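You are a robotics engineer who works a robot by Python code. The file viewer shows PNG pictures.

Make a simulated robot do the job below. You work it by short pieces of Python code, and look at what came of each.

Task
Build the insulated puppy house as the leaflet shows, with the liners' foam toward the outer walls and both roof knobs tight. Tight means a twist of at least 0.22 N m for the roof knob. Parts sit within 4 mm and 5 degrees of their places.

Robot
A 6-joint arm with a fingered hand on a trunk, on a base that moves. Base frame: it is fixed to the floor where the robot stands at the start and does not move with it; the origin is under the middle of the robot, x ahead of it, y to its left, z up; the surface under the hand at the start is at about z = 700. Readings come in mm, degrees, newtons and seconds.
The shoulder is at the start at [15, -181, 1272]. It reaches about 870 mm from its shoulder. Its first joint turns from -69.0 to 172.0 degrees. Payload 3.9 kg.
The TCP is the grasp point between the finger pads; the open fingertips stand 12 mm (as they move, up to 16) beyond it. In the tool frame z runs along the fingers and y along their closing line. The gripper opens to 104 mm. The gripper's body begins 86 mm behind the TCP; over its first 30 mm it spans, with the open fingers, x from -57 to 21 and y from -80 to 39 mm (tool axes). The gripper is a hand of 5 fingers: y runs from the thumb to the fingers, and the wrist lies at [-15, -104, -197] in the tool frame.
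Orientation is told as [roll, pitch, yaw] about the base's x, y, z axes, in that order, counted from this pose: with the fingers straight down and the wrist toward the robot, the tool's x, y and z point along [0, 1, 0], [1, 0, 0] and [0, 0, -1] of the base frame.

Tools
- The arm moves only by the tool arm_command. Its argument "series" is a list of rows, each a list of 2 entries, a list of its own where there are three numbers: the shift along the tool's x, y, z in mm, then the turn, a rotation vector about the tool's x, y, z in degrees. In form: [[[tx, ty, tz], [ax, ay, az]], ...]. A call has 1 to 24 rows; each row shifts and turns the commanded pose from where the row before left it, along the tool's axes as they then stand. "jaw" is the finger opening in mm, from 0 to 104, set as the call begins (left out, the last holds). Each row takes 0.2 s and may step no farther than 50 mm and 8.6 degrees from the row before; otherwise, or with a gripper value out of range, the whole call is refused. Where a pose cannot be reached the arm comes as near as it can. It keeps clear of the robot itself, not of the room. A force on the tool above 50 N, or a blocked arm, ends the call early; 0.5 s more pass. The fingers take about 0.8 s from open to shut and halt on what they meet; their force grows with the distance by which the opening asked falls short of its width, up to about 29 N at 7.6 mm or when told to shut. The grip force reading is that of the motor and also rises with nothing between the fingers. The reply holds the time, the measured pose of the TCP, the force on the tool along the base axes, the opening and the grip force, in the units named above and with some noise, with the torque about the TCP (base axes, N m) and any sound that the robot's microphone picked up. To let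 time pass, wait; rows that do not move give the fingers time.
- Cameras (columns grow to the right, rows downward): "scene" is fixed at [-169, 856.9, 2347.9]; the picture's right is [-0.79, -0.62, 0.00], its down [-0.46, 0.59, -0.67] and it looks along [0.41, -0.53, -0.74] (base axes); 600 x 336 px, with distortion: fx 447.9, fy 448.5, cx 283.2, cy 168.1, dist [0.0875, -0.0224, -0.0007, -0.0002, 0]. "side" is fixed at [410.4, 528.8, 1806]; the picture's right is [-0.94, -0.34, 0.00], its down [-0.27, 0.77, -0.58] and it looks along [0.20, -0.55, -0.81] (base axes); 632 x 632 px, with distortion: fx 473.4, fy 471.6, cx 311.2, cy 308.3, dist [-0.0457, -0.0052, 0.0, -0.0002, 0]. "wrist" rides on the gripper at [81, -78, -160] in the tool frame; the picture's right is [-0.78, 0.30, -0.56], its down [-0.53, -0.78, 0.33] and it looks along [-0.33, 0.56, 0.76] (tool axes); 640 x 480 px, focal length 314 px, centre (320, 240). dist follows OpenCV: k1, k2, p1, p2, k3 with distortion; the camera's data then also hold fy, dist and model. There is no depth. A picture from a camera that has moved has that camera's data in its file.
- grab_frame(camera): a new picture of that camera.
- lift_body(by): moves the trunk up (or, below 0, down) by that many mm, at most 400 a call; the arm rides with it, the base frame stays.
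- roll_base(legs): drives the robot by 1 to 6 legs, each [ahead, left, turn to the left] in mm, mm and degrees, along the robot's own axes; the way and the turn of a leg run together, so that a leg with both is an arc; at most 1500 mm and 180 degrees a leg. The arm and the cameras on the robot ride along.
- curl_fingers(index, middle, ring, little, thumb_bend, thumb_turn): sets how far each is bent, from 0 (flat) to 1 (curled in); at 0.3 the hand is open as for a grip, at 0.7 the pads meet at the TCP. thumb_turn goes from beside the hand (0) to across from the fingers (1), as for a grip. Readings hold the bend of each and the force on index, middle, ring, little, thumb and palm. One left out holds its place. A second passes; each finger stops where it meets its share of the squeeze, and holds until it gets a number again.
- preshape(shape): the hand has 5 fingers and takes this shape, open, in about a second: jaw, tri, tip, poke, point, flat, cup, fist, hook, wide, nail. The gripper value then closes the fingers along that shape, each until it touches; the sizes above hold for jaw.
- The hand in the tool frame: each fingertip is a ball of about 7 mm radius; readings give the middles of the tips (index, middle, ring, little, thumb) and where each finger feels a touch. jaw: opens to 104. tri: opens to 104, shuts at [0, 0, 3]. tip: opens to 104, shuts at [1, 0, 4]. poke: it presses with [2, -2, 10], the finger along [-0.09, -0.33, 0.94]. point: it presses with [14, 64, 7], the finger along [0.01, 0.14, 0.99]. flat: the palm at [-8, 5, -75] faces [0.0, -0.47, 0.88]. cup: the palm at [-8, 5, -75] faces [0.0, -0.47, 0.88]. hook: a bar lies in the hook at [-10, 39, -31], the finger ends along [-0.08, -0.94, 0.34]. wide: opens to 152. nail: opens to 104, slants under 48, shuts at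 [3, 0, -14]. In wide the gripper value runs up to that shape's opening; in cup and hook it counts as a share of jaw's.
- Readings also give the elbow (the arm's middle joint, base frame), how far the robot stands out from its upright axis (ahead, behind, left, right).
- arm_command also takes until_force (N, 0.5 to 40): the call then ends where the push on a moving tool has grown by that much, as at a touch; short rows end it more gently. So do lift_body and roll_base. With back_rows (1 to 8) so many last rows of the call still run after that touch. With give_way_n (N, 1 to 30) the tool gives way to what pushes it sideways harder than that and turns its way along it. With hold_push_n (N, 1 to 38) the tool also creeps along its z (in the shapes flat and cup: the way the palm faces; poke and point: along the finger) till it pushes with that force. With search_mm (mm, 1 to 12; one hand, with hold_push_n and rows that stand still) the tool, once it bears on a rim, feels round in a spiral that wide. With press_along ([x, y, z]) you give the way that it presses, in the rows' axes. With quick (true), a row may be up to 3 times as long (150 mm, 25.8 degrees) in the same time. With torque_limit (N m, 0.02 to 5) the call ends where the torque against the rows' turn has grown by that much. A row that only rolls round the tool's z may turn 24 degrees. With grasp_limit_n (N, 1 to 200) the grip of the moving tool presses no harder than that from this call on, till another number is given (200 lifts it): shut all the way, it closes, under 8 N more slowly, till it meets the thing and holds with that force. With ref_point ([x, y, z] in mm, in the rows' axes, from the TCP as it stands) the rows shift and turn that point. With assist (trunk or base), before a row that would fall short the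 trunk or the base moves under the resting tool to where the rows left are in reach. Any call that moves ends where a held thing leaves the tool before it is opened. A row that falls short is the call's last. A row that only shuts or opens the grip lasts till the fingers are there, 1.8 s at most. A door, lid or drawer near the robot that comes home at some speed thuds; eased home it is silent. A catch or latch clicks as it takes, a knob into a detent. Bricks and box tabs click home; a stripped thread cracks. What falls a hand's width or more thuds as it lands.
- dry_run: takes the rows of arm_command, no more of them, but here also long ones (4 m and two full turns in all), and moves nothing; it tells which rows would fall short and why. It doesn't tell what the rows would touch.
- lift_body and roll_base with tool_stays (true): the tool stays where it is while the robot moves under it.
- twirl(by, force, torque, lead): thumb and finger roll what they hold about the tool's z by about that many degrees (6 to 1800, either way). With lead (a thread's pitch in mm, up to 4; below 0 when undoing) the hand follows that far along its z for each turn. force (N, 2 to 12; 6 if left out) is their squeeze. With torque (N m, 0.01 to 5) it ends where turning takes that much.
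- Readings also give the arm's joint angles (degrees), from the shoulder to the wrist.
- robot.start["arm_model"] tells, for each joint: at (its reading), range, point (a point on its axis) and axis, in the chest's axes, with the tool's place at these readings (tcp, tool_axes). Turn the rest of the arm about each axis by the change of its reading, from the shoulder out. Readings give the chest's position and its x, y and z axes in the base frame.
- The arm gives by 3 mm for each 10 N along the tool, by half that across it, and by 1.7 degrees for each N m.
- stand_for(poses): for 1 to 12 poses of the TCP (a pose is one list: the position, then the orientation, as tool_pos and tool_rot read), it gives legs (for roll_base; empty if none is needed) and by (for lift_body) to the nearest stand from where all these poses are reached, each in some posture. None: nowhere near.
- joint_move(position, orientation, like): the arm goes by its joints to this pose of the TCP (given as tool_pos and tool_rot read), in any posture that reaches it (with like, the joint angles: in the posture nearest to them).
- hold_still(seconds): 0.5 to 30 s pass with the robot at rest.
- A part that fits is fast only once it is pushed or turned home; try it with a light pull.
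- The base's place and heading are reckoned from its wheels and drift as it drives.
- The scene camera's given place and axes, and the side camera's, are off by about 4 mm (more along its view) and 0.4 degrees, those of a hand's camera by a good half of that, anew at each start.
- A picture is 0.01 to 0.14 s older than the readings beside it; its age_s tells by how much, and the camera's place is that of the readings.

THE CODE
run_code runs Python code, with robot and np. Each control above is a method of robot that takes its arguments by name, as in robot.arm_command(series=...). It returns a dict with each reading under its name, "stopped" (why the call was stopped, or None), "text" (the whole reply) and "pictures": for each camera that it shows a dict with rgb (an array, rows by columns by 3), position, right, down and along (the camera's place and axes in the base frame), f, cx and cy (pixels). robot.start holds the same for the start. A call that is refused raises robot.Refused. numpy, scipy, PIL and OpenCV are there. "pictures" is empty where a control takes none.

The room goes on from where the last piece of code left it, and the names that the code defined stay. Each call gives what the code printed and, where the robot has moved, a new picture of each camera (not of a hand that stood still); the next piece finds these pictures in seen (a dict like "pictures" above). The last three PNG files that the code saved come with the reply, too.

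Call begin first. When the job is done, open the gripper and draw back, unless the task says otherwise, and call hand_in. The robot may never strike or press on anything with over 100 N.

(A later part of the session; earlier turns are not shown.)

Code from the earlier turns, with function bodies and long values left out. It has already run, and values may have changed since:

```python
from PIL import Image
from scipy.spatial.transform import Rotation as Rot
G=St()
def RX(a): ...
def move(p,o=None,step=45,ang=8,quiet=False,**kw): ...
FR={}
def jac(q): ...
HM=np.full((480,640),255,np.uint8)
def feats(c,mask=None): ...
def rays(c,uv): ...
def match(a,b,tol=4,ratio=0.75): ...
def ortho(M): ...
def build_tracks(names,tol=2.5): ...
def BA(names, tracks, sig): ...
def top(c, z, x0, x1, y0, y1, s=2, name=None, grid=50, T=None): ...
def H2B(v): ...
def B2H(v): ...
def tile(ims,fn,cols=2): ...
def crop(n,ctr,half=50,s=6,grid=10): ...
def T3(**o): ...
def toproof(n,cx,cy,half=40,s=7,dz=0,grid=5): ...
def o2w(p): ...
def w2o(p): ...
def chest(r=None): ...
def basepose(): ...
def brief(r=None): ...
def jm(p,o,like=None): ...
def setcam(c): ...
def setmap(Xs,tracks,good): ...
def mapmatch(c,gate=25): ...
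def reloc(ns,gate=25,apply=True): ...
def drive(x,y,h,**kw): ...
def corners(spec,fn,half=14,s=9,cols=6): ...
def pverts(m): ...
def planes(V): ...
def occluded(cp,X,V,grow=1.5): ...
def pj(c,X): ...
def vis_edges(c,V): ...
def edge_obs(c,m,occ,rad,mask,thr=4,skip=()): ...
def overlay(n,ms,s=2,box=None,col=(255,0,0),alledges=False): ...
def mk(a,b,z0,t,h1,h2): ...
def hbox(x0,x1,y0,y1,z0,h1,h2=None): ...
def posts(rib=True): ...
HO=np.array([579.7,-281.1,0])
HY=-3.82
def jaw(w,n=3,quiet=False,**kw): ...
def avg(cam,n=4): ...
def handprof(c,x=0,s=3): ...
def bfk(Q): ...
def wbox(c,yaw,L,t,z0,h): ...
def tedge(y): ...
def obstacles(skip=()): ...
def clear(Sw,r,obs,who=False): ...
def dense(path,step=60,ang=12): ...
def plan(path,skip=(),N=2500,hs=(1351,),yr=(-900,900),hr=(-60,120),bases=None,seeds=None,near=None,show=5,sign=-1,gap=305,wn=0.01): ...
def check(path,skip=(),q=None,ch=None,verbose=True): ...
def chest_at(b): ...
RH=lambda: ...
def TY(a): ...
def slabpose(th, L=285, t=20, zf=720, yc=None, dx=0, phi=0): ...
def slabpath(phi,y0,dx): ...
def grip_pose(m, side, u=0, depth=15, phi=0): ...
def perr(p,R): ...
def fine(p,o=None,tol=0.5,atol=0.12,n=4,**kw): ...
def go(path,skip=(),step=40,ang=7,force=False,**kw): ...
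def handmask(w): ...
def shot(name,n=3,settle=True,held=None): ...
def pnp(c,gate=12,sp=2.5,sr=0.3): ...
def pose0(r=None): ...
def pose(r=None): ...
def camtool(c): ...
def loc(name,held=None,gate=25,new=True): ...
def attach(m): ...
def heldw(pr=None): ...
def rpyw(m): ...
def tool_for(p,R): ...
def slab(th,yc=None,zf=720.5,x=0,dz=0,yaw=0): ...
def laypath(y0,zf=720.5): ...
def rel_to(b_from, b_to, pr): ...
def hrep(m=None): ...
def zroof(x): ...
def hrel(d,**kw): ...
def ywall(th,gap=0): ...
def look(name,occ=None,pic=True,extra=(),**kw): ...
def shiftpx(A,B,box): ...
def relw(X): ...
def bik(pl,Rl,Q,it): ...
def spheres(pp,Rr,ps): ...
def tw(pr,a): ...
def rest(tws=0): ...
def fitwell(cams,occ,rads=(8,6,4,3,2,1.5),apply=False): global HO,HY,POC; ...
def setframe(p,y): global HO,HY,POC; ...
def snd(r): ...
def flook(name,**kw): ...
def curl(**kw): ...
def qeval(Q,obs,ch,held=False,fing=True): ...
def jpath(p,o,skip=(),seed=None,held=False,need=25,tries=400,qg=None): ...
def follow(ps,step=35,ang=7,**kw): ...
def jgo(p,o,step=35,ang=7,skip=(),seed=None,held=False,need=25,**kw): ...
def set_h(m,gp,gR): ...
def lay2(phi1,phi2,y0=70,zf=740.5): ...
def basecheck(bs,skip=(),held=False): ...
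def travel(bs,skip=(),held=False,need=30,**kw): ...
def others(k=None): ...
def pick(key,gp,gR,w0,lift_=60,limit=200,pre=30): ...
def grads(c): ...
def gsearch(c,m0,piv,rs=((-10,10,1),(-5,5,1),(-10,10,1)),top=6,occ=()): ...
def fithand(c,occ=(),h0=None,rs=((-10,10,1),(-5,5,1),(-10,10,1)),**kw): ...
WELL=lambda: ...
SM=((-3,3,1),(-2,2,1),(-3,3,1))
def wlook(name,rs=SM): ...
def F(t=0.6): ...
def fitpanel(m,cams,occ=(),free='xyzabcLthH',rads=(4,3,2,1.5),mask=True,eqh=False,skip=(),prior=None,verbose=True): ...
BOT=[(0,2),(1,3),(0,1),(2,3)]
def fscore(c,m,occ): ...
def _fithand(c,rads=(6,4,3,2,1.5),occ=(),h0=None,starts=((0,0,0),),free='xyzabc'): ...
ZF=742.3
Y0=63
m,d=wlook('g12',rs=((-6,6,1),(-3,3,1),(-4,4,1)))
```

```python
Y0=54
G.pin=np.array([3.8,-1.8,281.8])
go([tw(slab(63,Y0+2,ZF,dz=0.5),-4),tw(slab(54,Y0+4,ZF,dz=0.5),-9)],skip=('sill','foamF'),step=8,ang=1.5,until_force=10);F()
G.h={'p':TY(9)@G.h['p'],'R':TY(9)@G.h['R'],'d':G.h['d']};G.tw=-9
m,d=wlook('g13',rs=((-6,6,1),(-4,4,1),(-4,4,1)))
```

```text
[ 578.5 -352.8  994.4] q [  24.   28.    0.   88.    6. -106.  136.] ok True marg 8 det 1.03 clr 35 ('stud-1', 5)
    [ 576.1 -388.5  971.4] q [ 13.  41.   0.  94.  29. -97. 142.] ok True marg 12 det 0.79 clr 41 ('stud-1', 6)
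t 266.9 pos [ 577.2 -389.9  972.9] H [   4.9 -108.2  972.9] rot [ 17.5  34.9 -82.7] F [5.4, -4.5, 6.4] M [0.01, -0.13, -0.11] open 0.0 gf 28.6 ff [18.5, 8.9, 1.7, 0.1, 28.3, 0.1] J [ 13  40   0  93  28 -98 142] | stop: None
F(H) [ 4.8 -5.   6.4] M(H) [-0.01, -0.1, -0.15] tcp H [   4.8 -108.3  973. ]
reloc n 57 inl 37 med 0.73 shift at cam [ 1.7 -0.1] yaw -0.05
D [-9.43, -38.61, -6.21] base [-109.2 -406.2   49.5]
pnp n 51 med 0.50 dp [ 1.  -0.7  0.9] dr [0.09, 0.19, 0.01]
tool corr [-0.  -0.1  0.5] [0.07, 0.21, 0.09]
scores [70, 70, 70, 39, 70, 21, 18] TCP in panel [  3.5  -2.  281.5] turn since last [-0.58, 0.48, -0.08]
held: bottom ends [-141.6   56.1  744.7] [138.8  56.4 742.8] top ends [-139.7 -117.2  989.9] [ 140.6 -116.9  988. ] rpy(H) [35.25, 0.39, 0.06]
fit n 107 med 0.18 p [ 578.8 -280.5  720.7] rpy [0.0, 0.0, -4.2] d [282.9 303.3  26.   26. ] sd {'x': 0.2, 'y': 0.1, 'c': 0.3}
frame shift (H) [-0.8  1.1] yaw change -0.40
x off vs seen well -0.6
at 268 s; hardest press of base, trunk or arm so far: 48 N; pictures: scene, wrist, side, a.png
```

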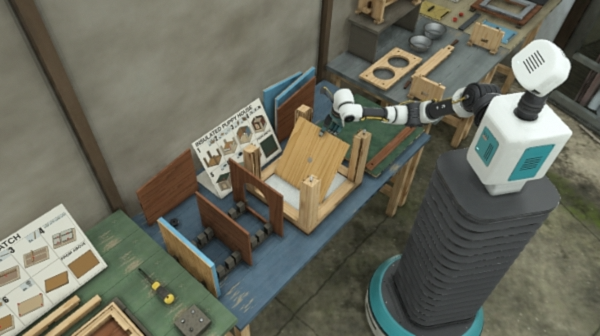

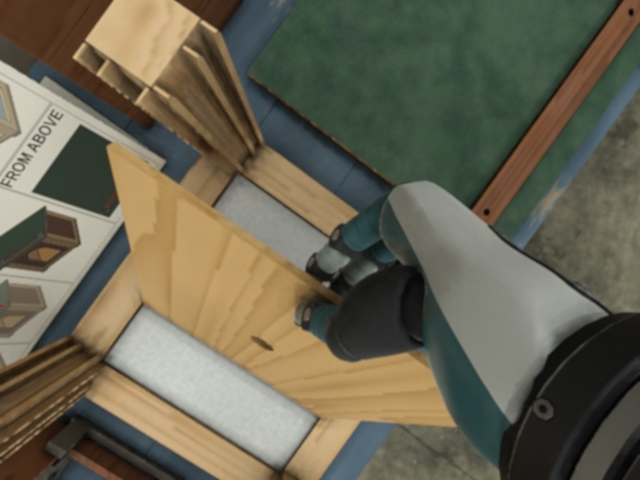

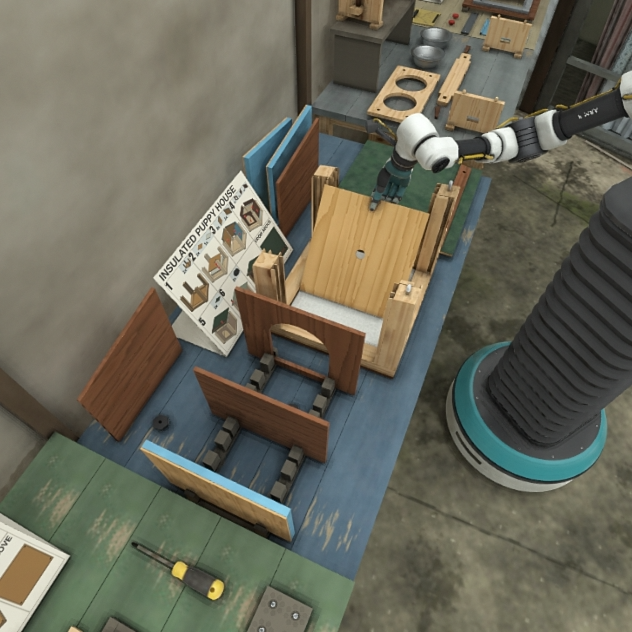

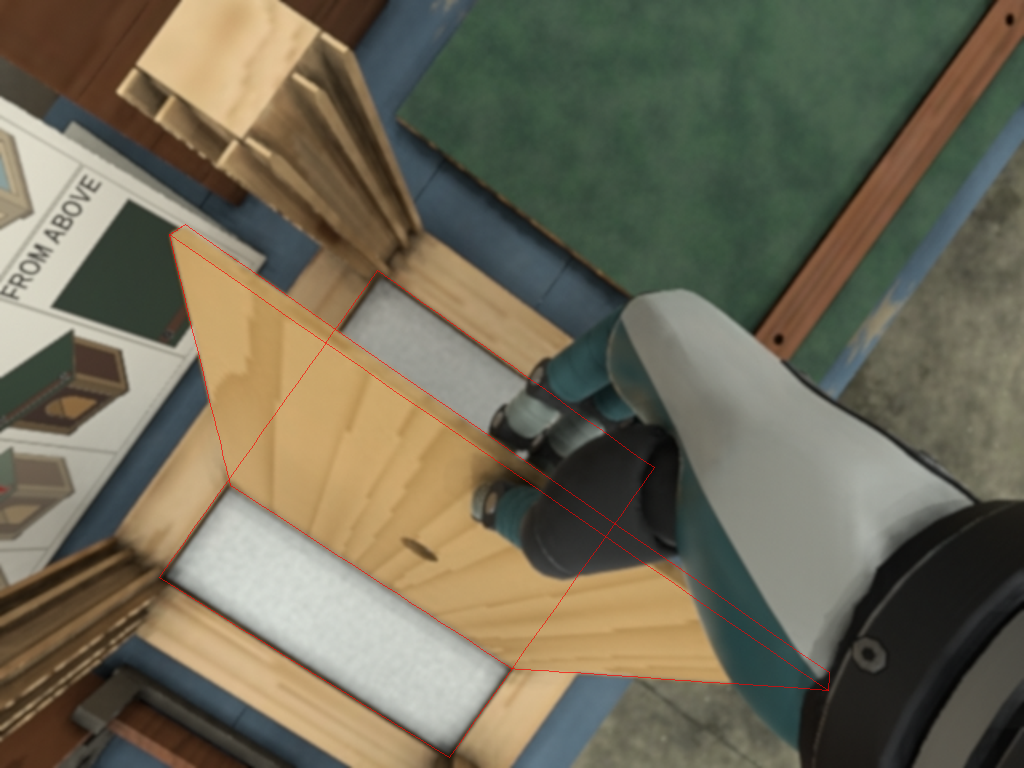

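```python
r=move(*tw(slab(50.3,57,ZF,dz=0.5,x=-1),-3),step=5,ang=1,until_force=8);F()
r=hrel([0,20,0],step=3,until_force=12);F()
G.h={'p':TY(3)@G.h['p'],'R':TY(3)@G.h['R'],'d':G.h['d']};G.tw=-12
m,d=wlook('g14',rs=((-6,6,1),(-4,4,1),(-4,4,1)))
```

```text
t 269.4 pos [ 574.9 -403.9  959.9] H [   3.5 -122.3  959.9] rot [ 16.5  38.5 -81.5] F [7.4, -7.0, 7.2] M [0.05, -0.09, -0.18] open 0.0 gf 28.5 ff [18.6, 9.0, 2.2, 0.0, 29.0, 0.0] J [  8  45   0  94  37 -91 143] | stop: None
F(H) [ 6.8 -6.7  7.4] M(H) [0.01, -0.12, -0.17] tcp H [   3.5 -122.1  960. ]
t 271.9 pos [ 573.3 -378.8  956.4] H [  0.2 -97.4 956.4] rot [ 16.1  38.9 -81.2] F [-0.8, -0.3, -0.9] M [-0.04, -0.14, 0.07] open 0.0 gf 28.7 ff [14.4, 8.4, 4.0, 0.1, 26.0, 0.1] J [ 12  41   0  91  33 -93 140] | stop: None
F(H) [-1.3  0.4 -0.4] M(H) [-0.07, -0.1, 0.05] tcp H [  0.6 -97.7 956.4]
reloc n 48 inl 37 med 0.53 shift at cam [-2.8 -1.9] yaw 0.12
D [-13.08, -41.85, -6.08] base [-112.  -409.6   49.6]
pnp n 42 med 0.41 dp [2.9 0.7 0.2] dr [-0.07, 0.33, 0.0]
tool corr [4.3 0.1 0.5] [0.14, 0.29, 0.11]
scores [73, 72, 71, 44, 43, 45, 73] TCP in panel [  2.4  -1.1 281. ] turn since last [1.16, -0.48, -1.11]
held: bottom ends [-141.1   85.8  745.7] [139.3  84.1 743.3] top ends [-140.4 -110.5  972.9] [ 140.  -112.2  970.5] rpy(H) [40.82, 0.49, -0.36]
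fit n 99 med 0.27 p [ 578.8 -280.5  720.7] rpy [0.0, 0.0, -4.15] d [282.9 303.3  26.   26. ] sd {'x': 0.2, 'y': 0.1, 'c': 0.3}
frame shift (H) [-0.7  1. ] yaw change -0.35
x off vs seen well -0.2
at 273 s; hardest press of base, trunk or arm so far: 48 N; pictures: scene, wrist, side, a.png
```

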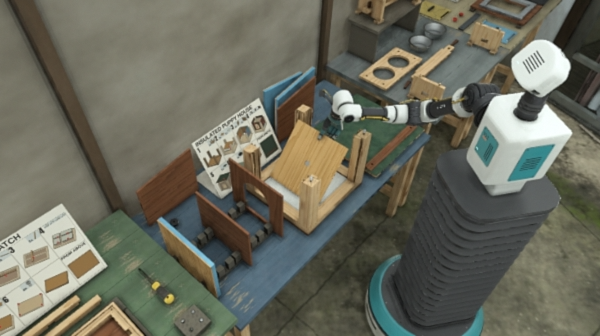

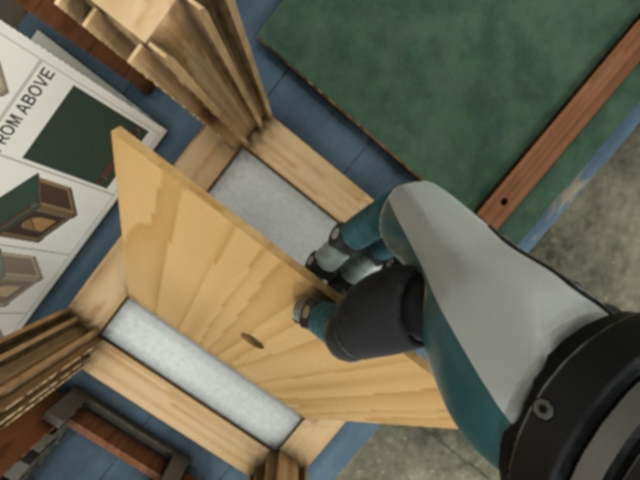

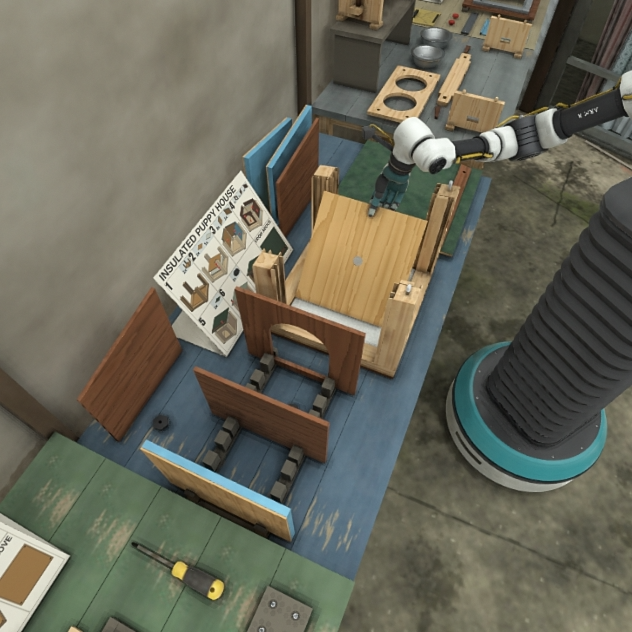

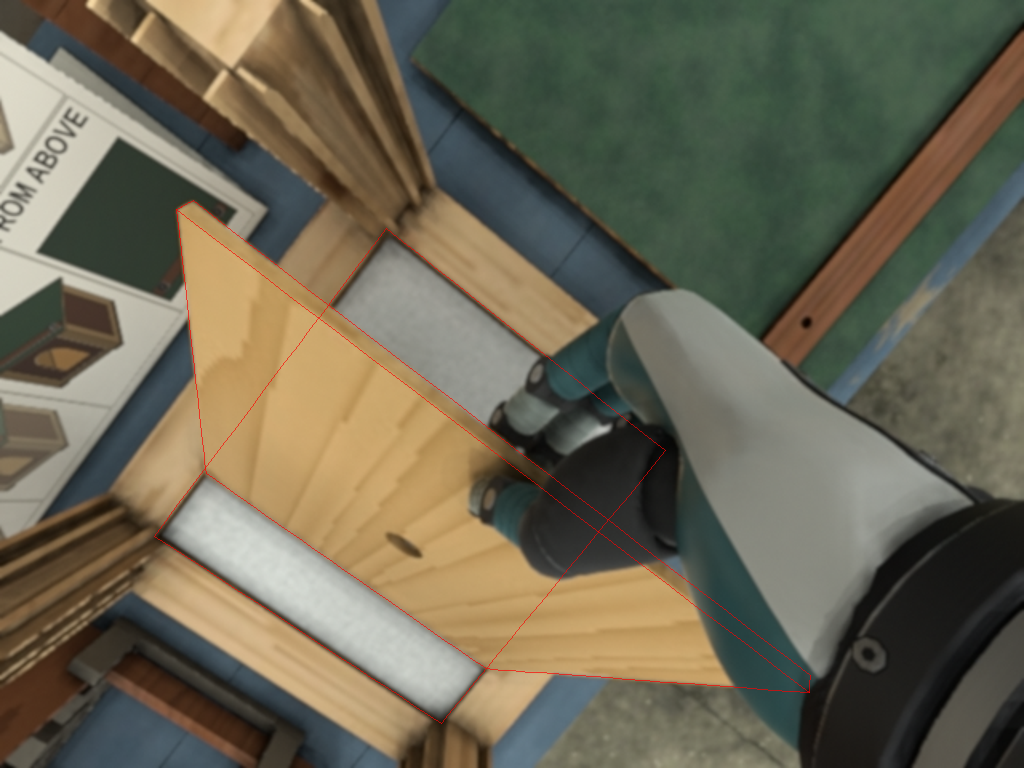

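```python
def applytw(a): G.h={'p':TY(-a)@G.h['p'],'R':TY(-a)@G.h['R'],'d':G.h['d']};G.tw+=a
G.pin=np.array([2.8,-1.3,281.2])
go([slab(45,110,ZF,x=0),slab(42,135,ZF,x=0)],skip=('sill','foamF'),step=5,ang=1,until_force=10);F()
m,d=wlook('g15')
```

```text
[ 576.1 -368.8  942.5] q [ 11.  40.   0.  90.  34. -87. 140.] ok True marg 28 det 0.87 clr 30 ('stud-1', 7)
    [ 577.1 -354.1  931.9] q [ 12.  38.   0.  88.  34. -84. 139.] ok True marg 31 det 0.93 clr 18 ('stud-1', 7)
t 276.1 pos [ 577.1 -354.2  932.7] H [  2.5 -72.6 932.7] rot [ 19.1  46.  -78.9] F [-0.2, -0.7, -0.2] M [0.0, -0.08, 0.0] open 0.0 gf 29.1 ff [16.6, 8.0, 4.1, 0.0, 27.4, 0.1] J [ 12  38   0  88  34 -83 140] | stop: None
F(H) [-0.5 -0.7 -1. ] M(H) [-0.02, -0.08, -0.02] tcp H [  2.6 -72.5 932.7]
reloc n 63 inl 43 med 0.95 shift at cam [0.2 0.3] yaw 0.06
D [-13.31, -42.17, -6.02] base [-111.9 -410.1   49.7]
pnp n 62 med 0.71 dp [ 3.3 -0.8  0.6] dr [0.16, 0.43, 0.05]
tool corr [3.4 0.8 0.3] [0.13, 0.28, -0.02]
scores [84, 84, 84, 57, 34, 44, 84] TCP in panel [  3.   -1.  280.7] turn since last [-0.08, 0.1, -0.61]
held: bottom ends [-141.   138.8  746.2] [139.4 136.  744. ] top ends [-141.6  -84.   947.6] [138.8 -86.8 945.3] rpy(H) [47.89, 0.46, -0.56]
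fit n 91 med 0.20 p [ 579.7 -280.9  720.7] rpy [0.0, 0.0, -4.27] d [282.9 303.3  26.   26. ] sd {'x': 0.2, 'y': 0.1, 'c': 0.3}
frame shift (H) [0.2 0.7] yaw change -0.47
x off vs seen well -0.9
at 277 s; hardest press of base, trunk or arm so far: 48 N; pictures: scene, wrist, side, a.png
```

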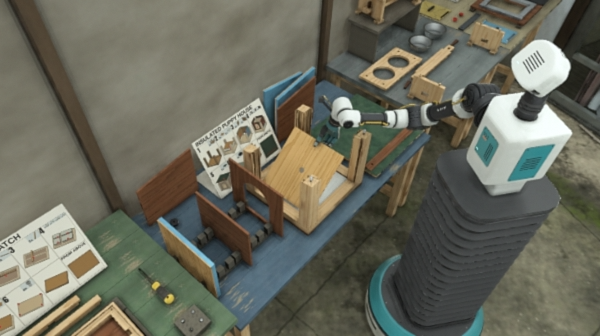

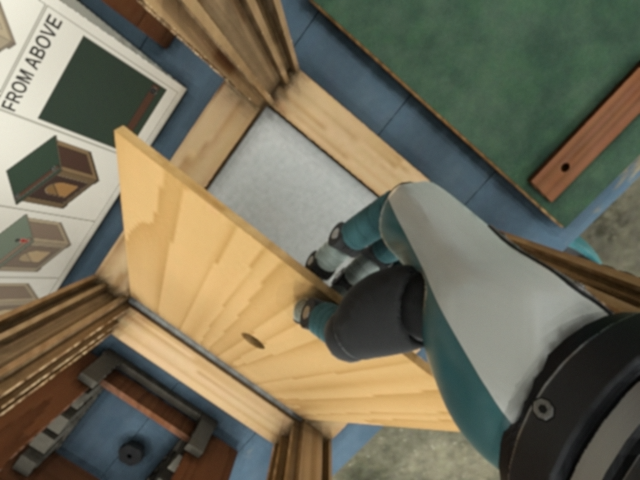

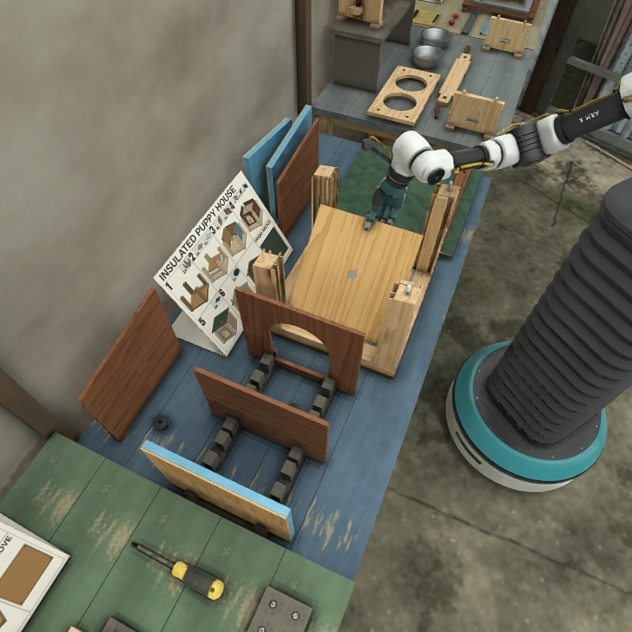

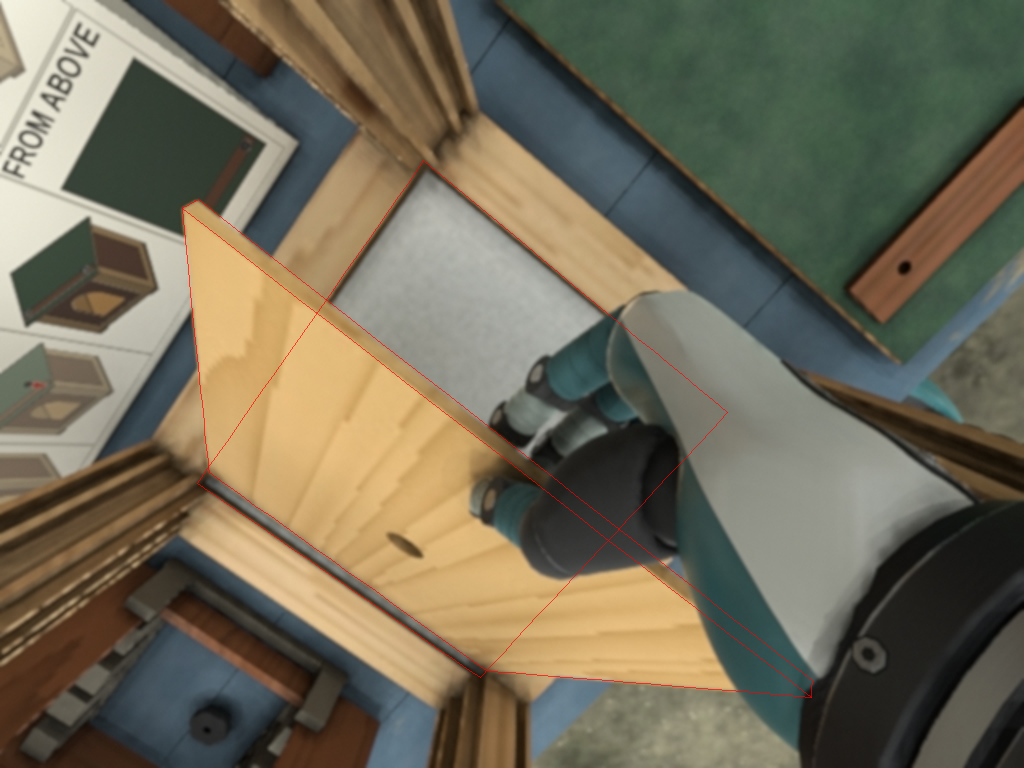

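```python
pth=[tw(slab(41,140,ZF),-7),tw(slab(35,143,ZF),-8),tw(slab(28,145,ZF),-8),tw(slab(22,146,ZF),-8)]
check(pth+[tw(slab(16,148,ZF),-8),tw(slab(10,149,ZF),-8)],skip=('sill','foamF'))
go(pth[:2],skip=('sill','foamF'),step=6,ang=1.2,until_force=10);F()
applytw(-8)
m,d=wlook('g16',rs=((-4,4,1),(-4,4,1),(-4,4,1)))
```

```text
[ 577.8 -352.1  928.1] q [ 16.  39.   0.  83.  39. -86. 131.] ok True marg 29 det 0.95 clr 22 ('stud-1', 7)
    [ 576.8 -367.3  905.1] q [ 10.  42.   0.  81.  48. -76. 129.] ok True marg 39 det 0.91 clr 29 ('stud-1', 7)
    [ 575.8 -383.4  876. ] q [  5.  44.   0.  77.  58. -64. 123.] ok True marg 49 det 0.85 clr 27 ('post0', 8)
    [ 575.  -395.   849.5] q [  4.  44.   0.  70.  67. -56. 114.] ok True marg 58 det 0.79 clr 22 ('post0', 8)
    [ 574.5 -402.8  821.7] q [  7.  43.   0.  59.  78. -52. 100.] ok True marg 57 det 0.70 clr 35 ('post0', 8)
    [ 574.1 -408.6  793.2] q [ 18.  40.   0.  36.  90. -53.  76.] ok True marg 34 det 0.34 clr 41 ('roof', 14)
    [ 577.8 -352.1  928.1] q [ 16.  39.   0.  83.  39. -86. 131.] ok True marg 29 det 0.95 clr 22 ('stud-1', 7)
    [ 576.8 -367.3  905.1] q [ 10.  42.   0.  81.  48. -76. 129.] ok True marg 39 det 0.91 clr 29 ('stud-1', 7)
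t 281.2 pos [ 574.6 -367.8  906. ] H [  0.8 -86.3 906. ] rot [ 14.4  52.9 -75.6] F [-0.1, 0.0, -0.2] M [0.01, -0.02, -0.12] open 0.6 gf 29.1 ff [19.1, 8.1, 3.2, 0.0, 29.3, 0.0] J [ 10  43   0  81  49 -76 128] | stop: None
F(H) [-0.6  0.3 -1.6] M(H) [-0.04, -0.01, -0.04] tcp H [  1.  -86.6 906.2]
reloc n 23 inl 17 med 1.06 shift at cam [2.8 0.5] yaw -0.05
D [-10.15, -41.06, -6.07] base [-109.  -408.9   49.6]
pnp n 23 med 0.91 dp [ 2.5 -0.  -0.5] dr [0.04, 0.38, 0.02]
tool corr [ 2.4 -0.2  0.2] [0.16, 0.4, 0.16]
scores [86, 86, 86, 45, 39, 86, 59] TCP in panel [  3.2  -1.3 280.8] turn since last [-0.4, -0.56, -0.39]
held: bottom ends [-141.4  143.7  746.3] [139.  142.7 743.5] top ends [-140.5 -101.4  919.7] [ 139.8 -102.5  916.9] rpy(H) [54.72, 0.58, -0.21]
fit n 87 med 0.21 p [ 580.4 -280.7  720.7] rpy [0.0, 0.0, -4.38] d [282.9 303.3  26.   26. ] sd {'x': 0.2, 'y': 0.1, 'c': 0.3}
frame shift (H) [0.8 1. ] yaw change -0.58
x off vs seen well -2.0
at 282 s; hardest press of base, trunk or arm so far: 48 N; pictures: scene, wrist, side, a.png
```

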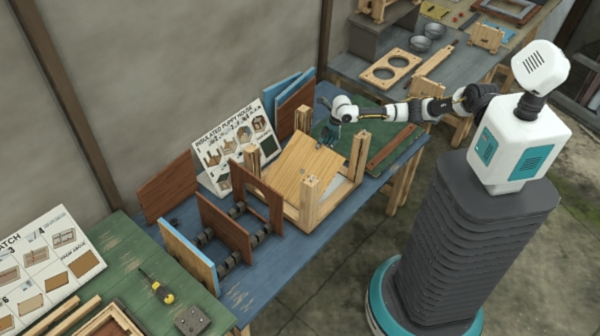

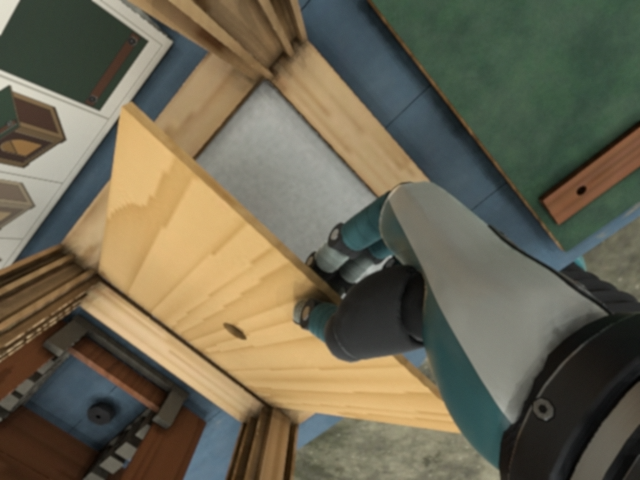

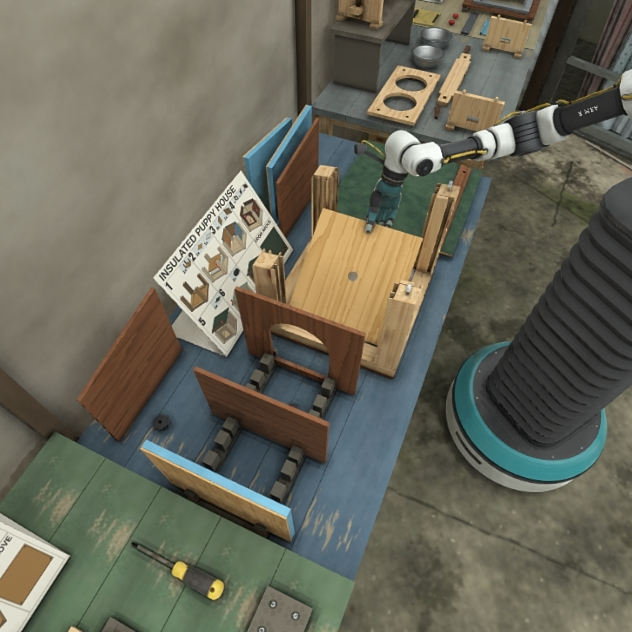

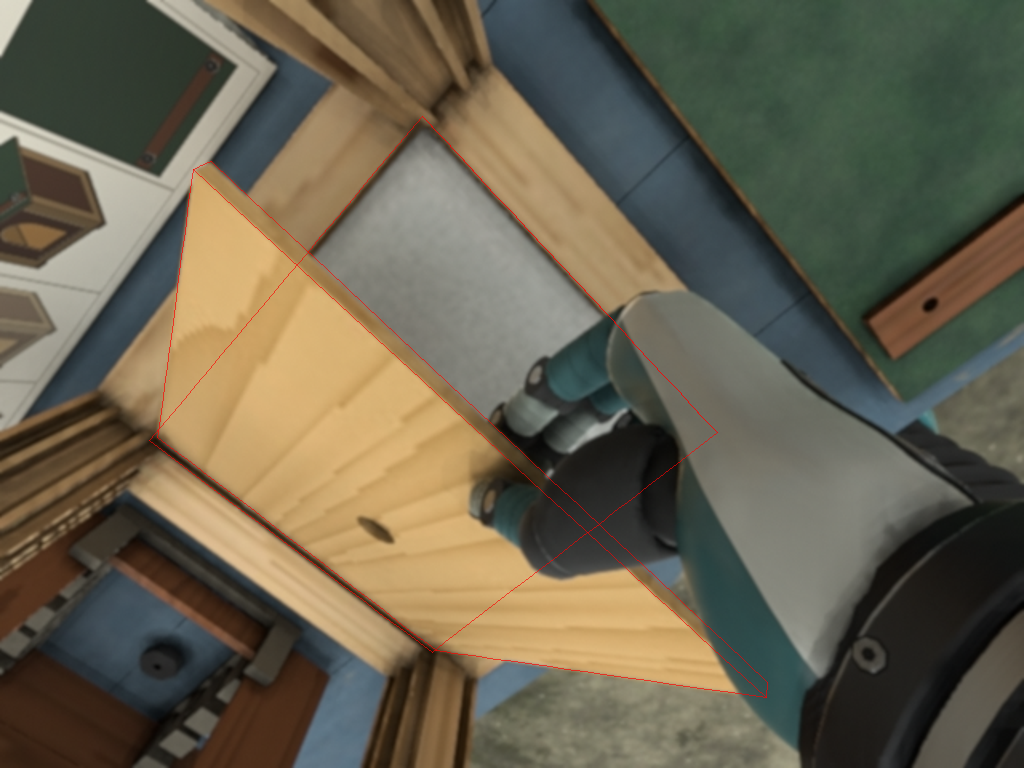

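```python
go([slab(28,145,ZF),slab(23,146,ZF),slab(19,146.5,ZF)],skip=('sill','foamF'),step=6,ang=1.2,until_force=8);F()
HO_s,HY_s=HO.copy(),HY
G.pin=np.array([3.2,-1.3,280.8])
flook('g17',rs=SM);setframe(HO_s,HY_s);hrep()
cs=avg('side',6)
Image.fromarray(cs['rgb']).crop((305,205,440,290)).resize((1350,850),Image.BICUBIC).save('c.png')
```

```text
[ 576.  -383.7  875.8] q [  5.  45.   0.  77.  59. -64. 122.] ok True marg 46 det 0.83 clr 28 ('stud-1', 8)
    [ 575.3 -393.3  853.7] q [  4.  45.   0.  71.  67. -57. 114.] ok True marg 58 det 0.79 clr 24 ('post0', 8)
    [ 574.9 -400.   835.5] q [  5.  44.   0.  65.  74. -53. 106.] ok True marg 62 det 0.74 clr 29 ('post0', 9)
t 286.7 pos [ 575.2 -400.   836.7] H [   3.6 -118.5  836.7] rot [ 28.8  67.8 -62.4] F [-0.3, 0.4, -1.1] M [-0.02, 0.02, -0.02] open 0.3 gf 28.9 ff [17.8, 6.4, 3.9, 0.0, 26.5, 0.0] J [  5  44   0  64  74 -54 105] | stop: None
F(H) [ 0.2  1.  -2. ] M(H) [-0.02, 0.01, -0.05] tcp H [   3.1 -118.9  836.5]
scores [78, 78, 60, 78, 30, 79, 25] TCP in panel [  3.4  -1.1 280.5] turn since last [-0.46, -0.25, -0.36]
fit n 31 med 0.09 p [ 580.3 -281.9  720.7] rpy [0.0, 0.0, -3.98] d [282.9 303.3  26.   26. ] sd {'x': 0.3, 'y': 0.2, 'c': 0.5}
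frame shift (H) [ 0.8 -0.2] yaw change -0.18
held: bottom ends [-142.   146.8  745.6] [138.4 146.3 745.3] top ends [-142.4 -136.6  844.9] [ 138.  -137.1  844.5] rpy(H) [70.7, 0.07, -0.11]
held: bottom ends [-140.7  147.   745.6] [139.7 145.6 745.3] top ends [-142.  -136.4  844.9] [ 138.4 -137.8  844.5] rpy(H) [70.7, 0.07, -0.29]
at 288 s; hardest press of base, trunk or arm so far: 48 N; pictures: scene, wrist, side, a.png, c.png
```

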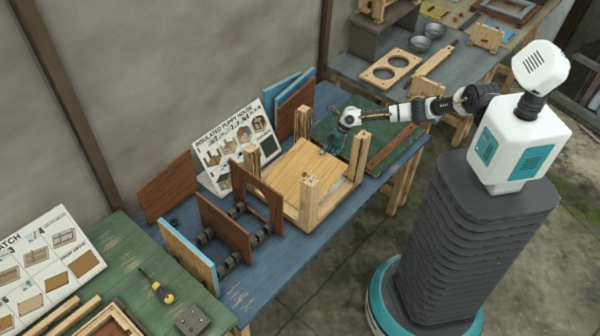

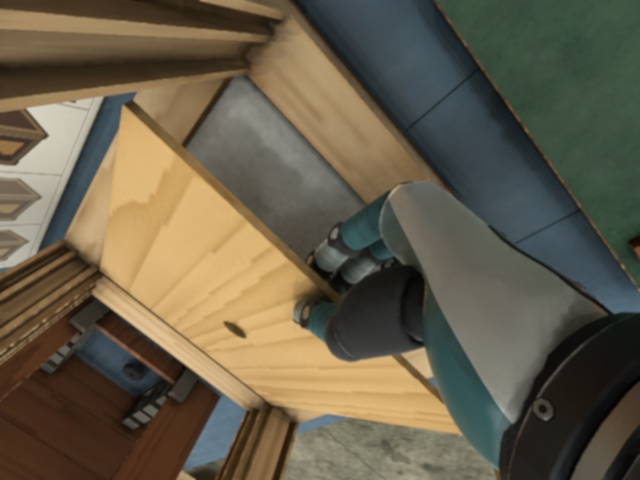

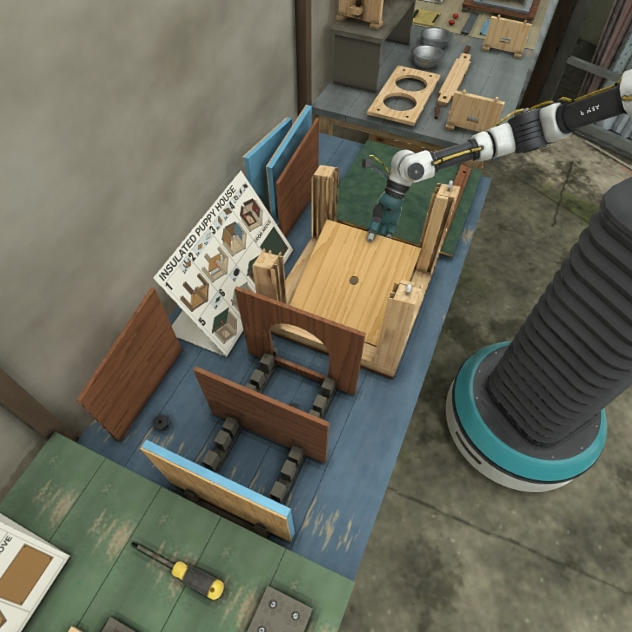

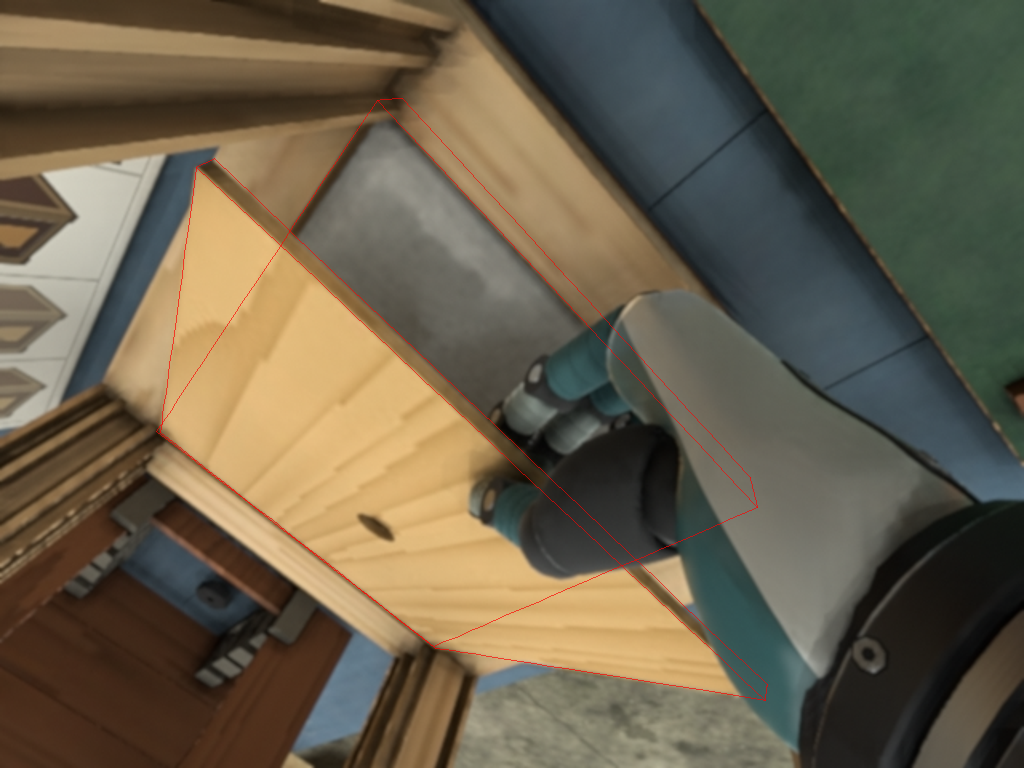

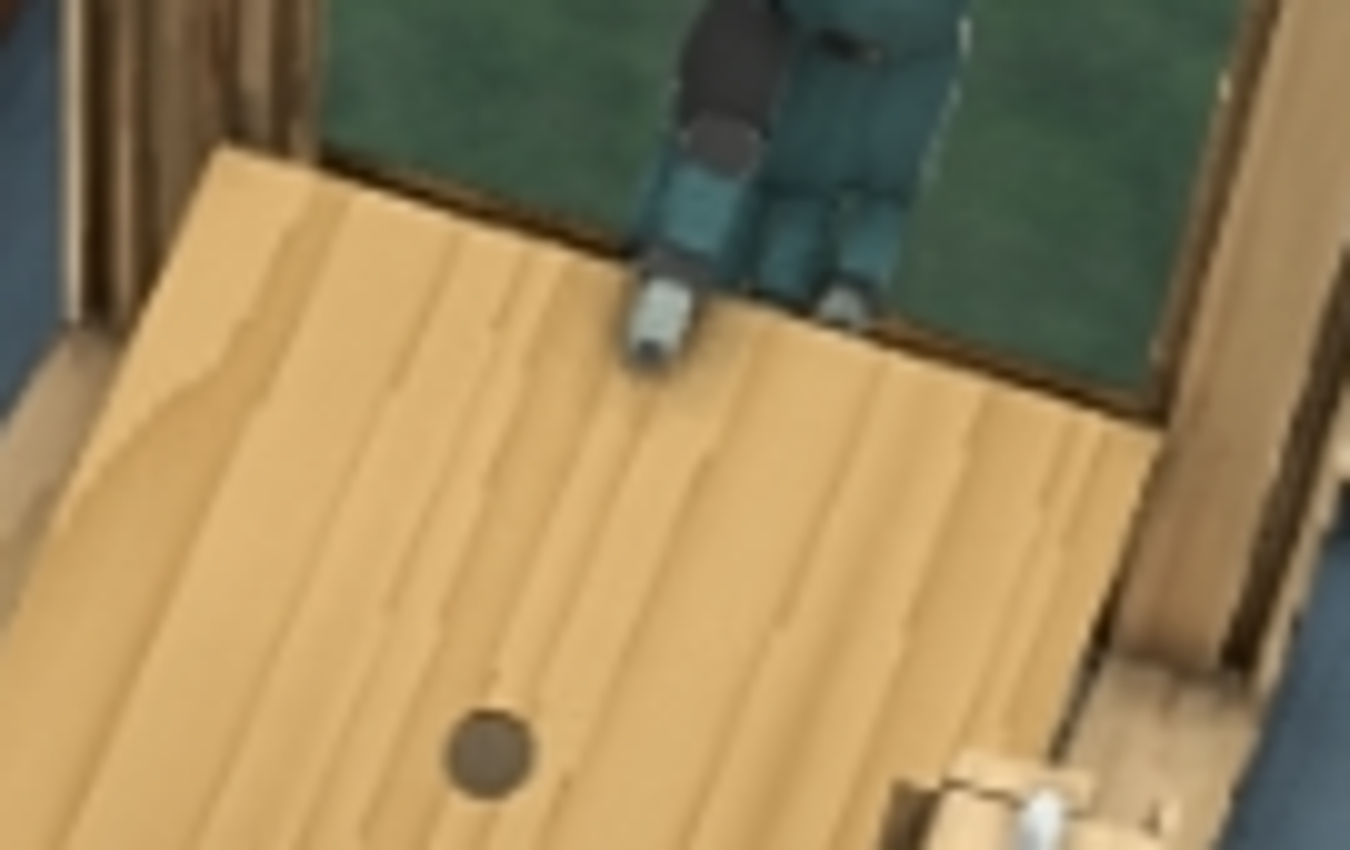

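```python
p,R=pose()
t=slab(13,148.5,ZF,x=-0.7)[0];print(B2H(t))
Rk=RH()@RX(2)@RH().T@R
check([(t,Rk),(slab(9,149.5,ZF,x=-0.7)[0],Rk),(slab(9,149.5,ZF,x=-0.7)[0]+RH()@[0,-40,0],Rk)],skip=('sill','foamF'))
r=move(t,Rk,step=3,until_force=6);F()
flook('g18',rs=((-2,8,1),(-2,2,1),(-3,3,1)));setframe(HO_s,HY_s)
```

```text
[   2.7 -124.4  807.4]
    [ 574.  -405.9  807.4] q [  9.  42.   0.  55.  78. -52.  95.] ok True marg 53 det 0.66 clr 37 ('post0', 8)
    [ 573.8 -408.8  788.2] q [ 13.  40.   0.  46.  79. -52.  88.] ok True marg 44 det 0.54 clr 41 ('post0', 8)
    [ 571.1 -448.7  788.2] q [ 10.  43.   0.  45.  86. -52.  83.] ok True marg 43 det 0.49 clr 28 ('roof', 17)
t 290.5 pos [ 576.3 -405.9  804.4] H [   5.1 -124.3  804.4] rot [ 33.1  68.8 -58.8] F [0.2, -1.4, -1.0] M [0.06, 0.0, -0.03] open 0.3 gf 28.9 ff [17.5, 6.6, 4.5, 0.1, 27.3, 0.1] J [ 11  41   0  52  78 -52  93] | stop: None
F(H) [-0.7 -1.2 -1.5] M(H) [0.02, 0.03, -0.02] tcp H [   4.7 -124.2  804.1]
scores [51, 75, 55, 68, 44, 36, 21] TCP in panel [  3.3  -0.8 280.6] turn since last [4.82, 0.47, -0.11]
fit n 24 med 0.11 p [ 579.4 -281.5  720.7] rpy [0.0, 0.0, -3.94] d [282.9 303.3  26.   26. ] sd {'x': 0.4, 'y': 0.3, 'c': 0.6}
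frame shift (H) [-0.1  0.1] yaw change -0.14
held: bottom ends [-141.8  149.3  744. ] [138.5 150.7 743.5] top ends [-140.2 -143.8  809.3] [ 140.2 -142.4  808.7] rpy(H) [77.45, 0.12, 0.29]
at 292 s; hardest press of base, trunk or arm so far: 48 N; pictures: scene, wrist, side, a.png
```

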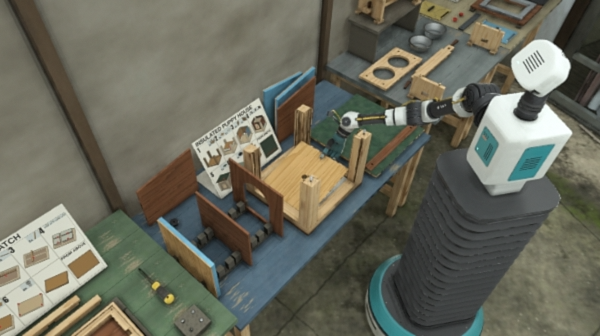

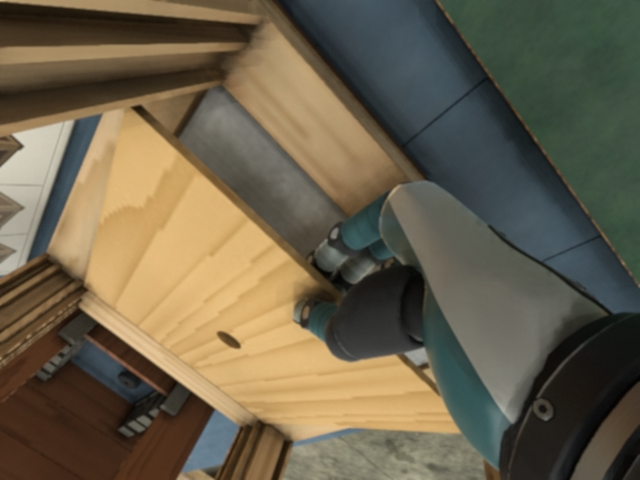

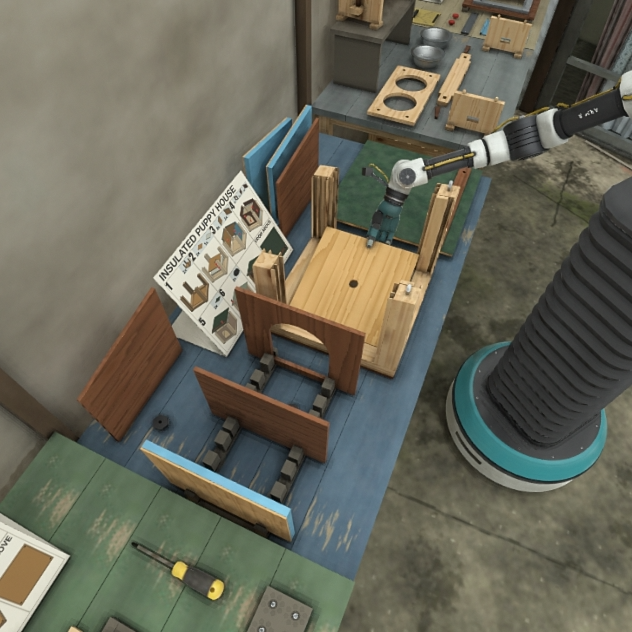

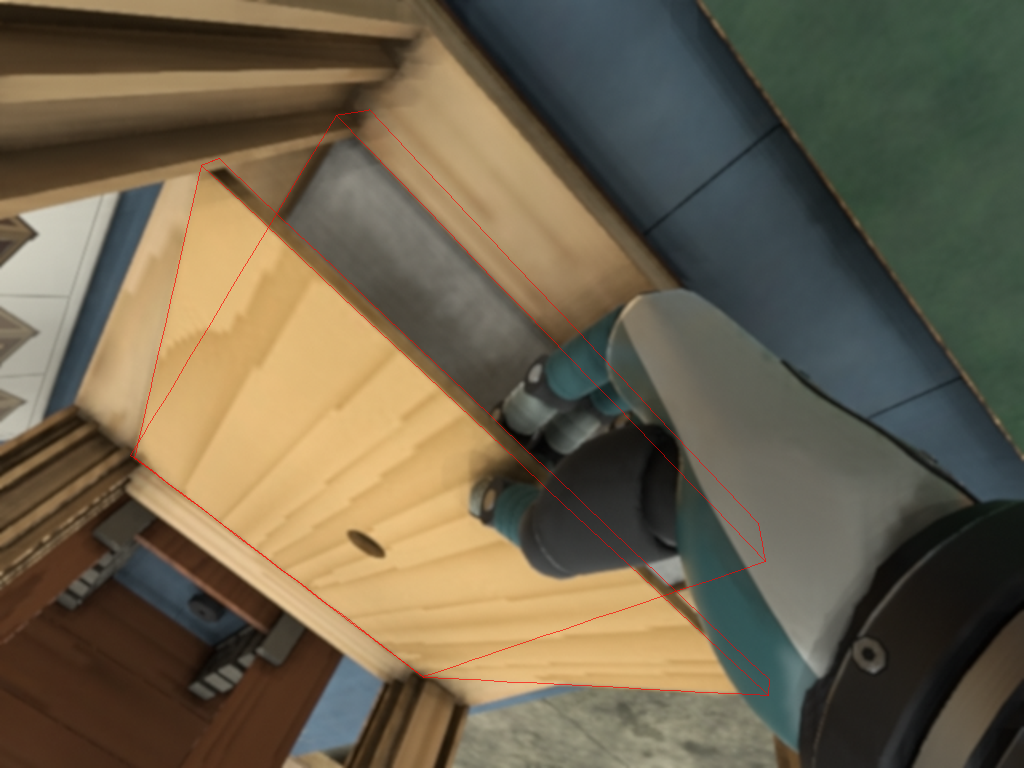

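```python
r=hrel([-0.5,-4.5,-30],step=3,until_force=5);F()
if r['stopped']: hrel([0,0,2.5],quiet=True)
curl(thumb_bend=0.45)
p,R=pose()
assert check([(p+RH()@[0,-42,0],R),(p+RH()@[0,-45,40],R)],skip=('sill','foamF'))
r=hrel([0,-42,0],step=14)
r=hrel([0,-3,40],step=14)
c=shot('g19')
Image.fromarray(c['rgb']).crop((60,60,460,460)).resize((1200,1200),Image.BICUBIC).save('a.png')
```

```text
t 294.3 pos [ 572.9 -410.2  781.8] H [   2.  -128.8  781.8] rot [ 32.1  69.1 -59.4] F [-1.4, -0.5, -0.3] M [-0.02, -0.01, -0.01] open 0.3 gf 28.7 ff [15.6, 9.3, 4.6, 0.1, 26.3, 0.0] J [ 18  38   0  39  79 -52  83] | stop: stopped in row 11: the force on the tool changed by as much as was asked; the commanded pose now lies on the row's line, as far along as the tool got
   >> stopped in row 11: the force on the tool changed by as much as was asked; the commanded pose now lies on the row's line, as far along as the tool got
F(H) [-1.  -0.7  0.6] M(H) [-0.02, 0.03, 0.01] tcp H [   1.7 -128.6  781.8]
t 297.4 pos [ 571.7 -408.8  784.1] H [   0.6 -127.4  784.1] rot [ 32.5  69.1 -59. ] F [-0.4, 0.5, -2.7] M [0.03, -0.02, 0.0] open 34.0 gf 0.6 ff [0.7, 0.3, 0.3, 0.0, 0.1, 0.0] J [ 16  39   0  42  79 -52  85] | stop: None
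   bend [0.69, 0.7, 0.71, 0.72, 0.58, 1.0] tips [[8.2, 8.5, 4.2], [-11.1, 5.5, 3.9], [-26.2, 1.7, 1.0], [-42.8, 3.3, -12.5], [-2.2, -38.7, 3.1]]
    [ 568.9 -450.7  784.1] q [ 10.  43.   0.  44.  86. -52.  82.] ok True marg 41 det 0.48 clr 24 ('roof', 17)
    [ 568.7 -453.7  824.1] q [ -0.  49.   0.  61.  88. -50.  95.] ok True marg 51 det 0.59 clr 36 ('roof', 17)
t 298.5 pos [ 570.9 -450.6  786.5] H [   2.7 -169.2  786.5] rot [ 32.6  69.1 -58.8] F [-0.7, 1.1, 0.7] M [-0.03, 0.0, 0.0] open 33.1 gf 0.0 ff [0.0, 0.1, 0.0, 0.1, 0.0, 0.0] J [ 13  42   0  40  86 -53  80] | stop: None
t 299.7 pos [ 571.3 -454.7  825. ] H [   3.3 -173.3  825. ] rot [ 32.6  69.1 -58.9] F [0.1, 0.2, 0.4] M [0.01, 0.05, 0.0] open 33.7 gf 0.0 ff [0.0, 0.0, 0.0, 0.0, 0.0, 0.0] J [  2  48   0  58  87 -51  93] | stop: None
at 300 s; hardest press of base, trunk or arm so far: 48 N; pictures: scene, wrist, side, a.png
```

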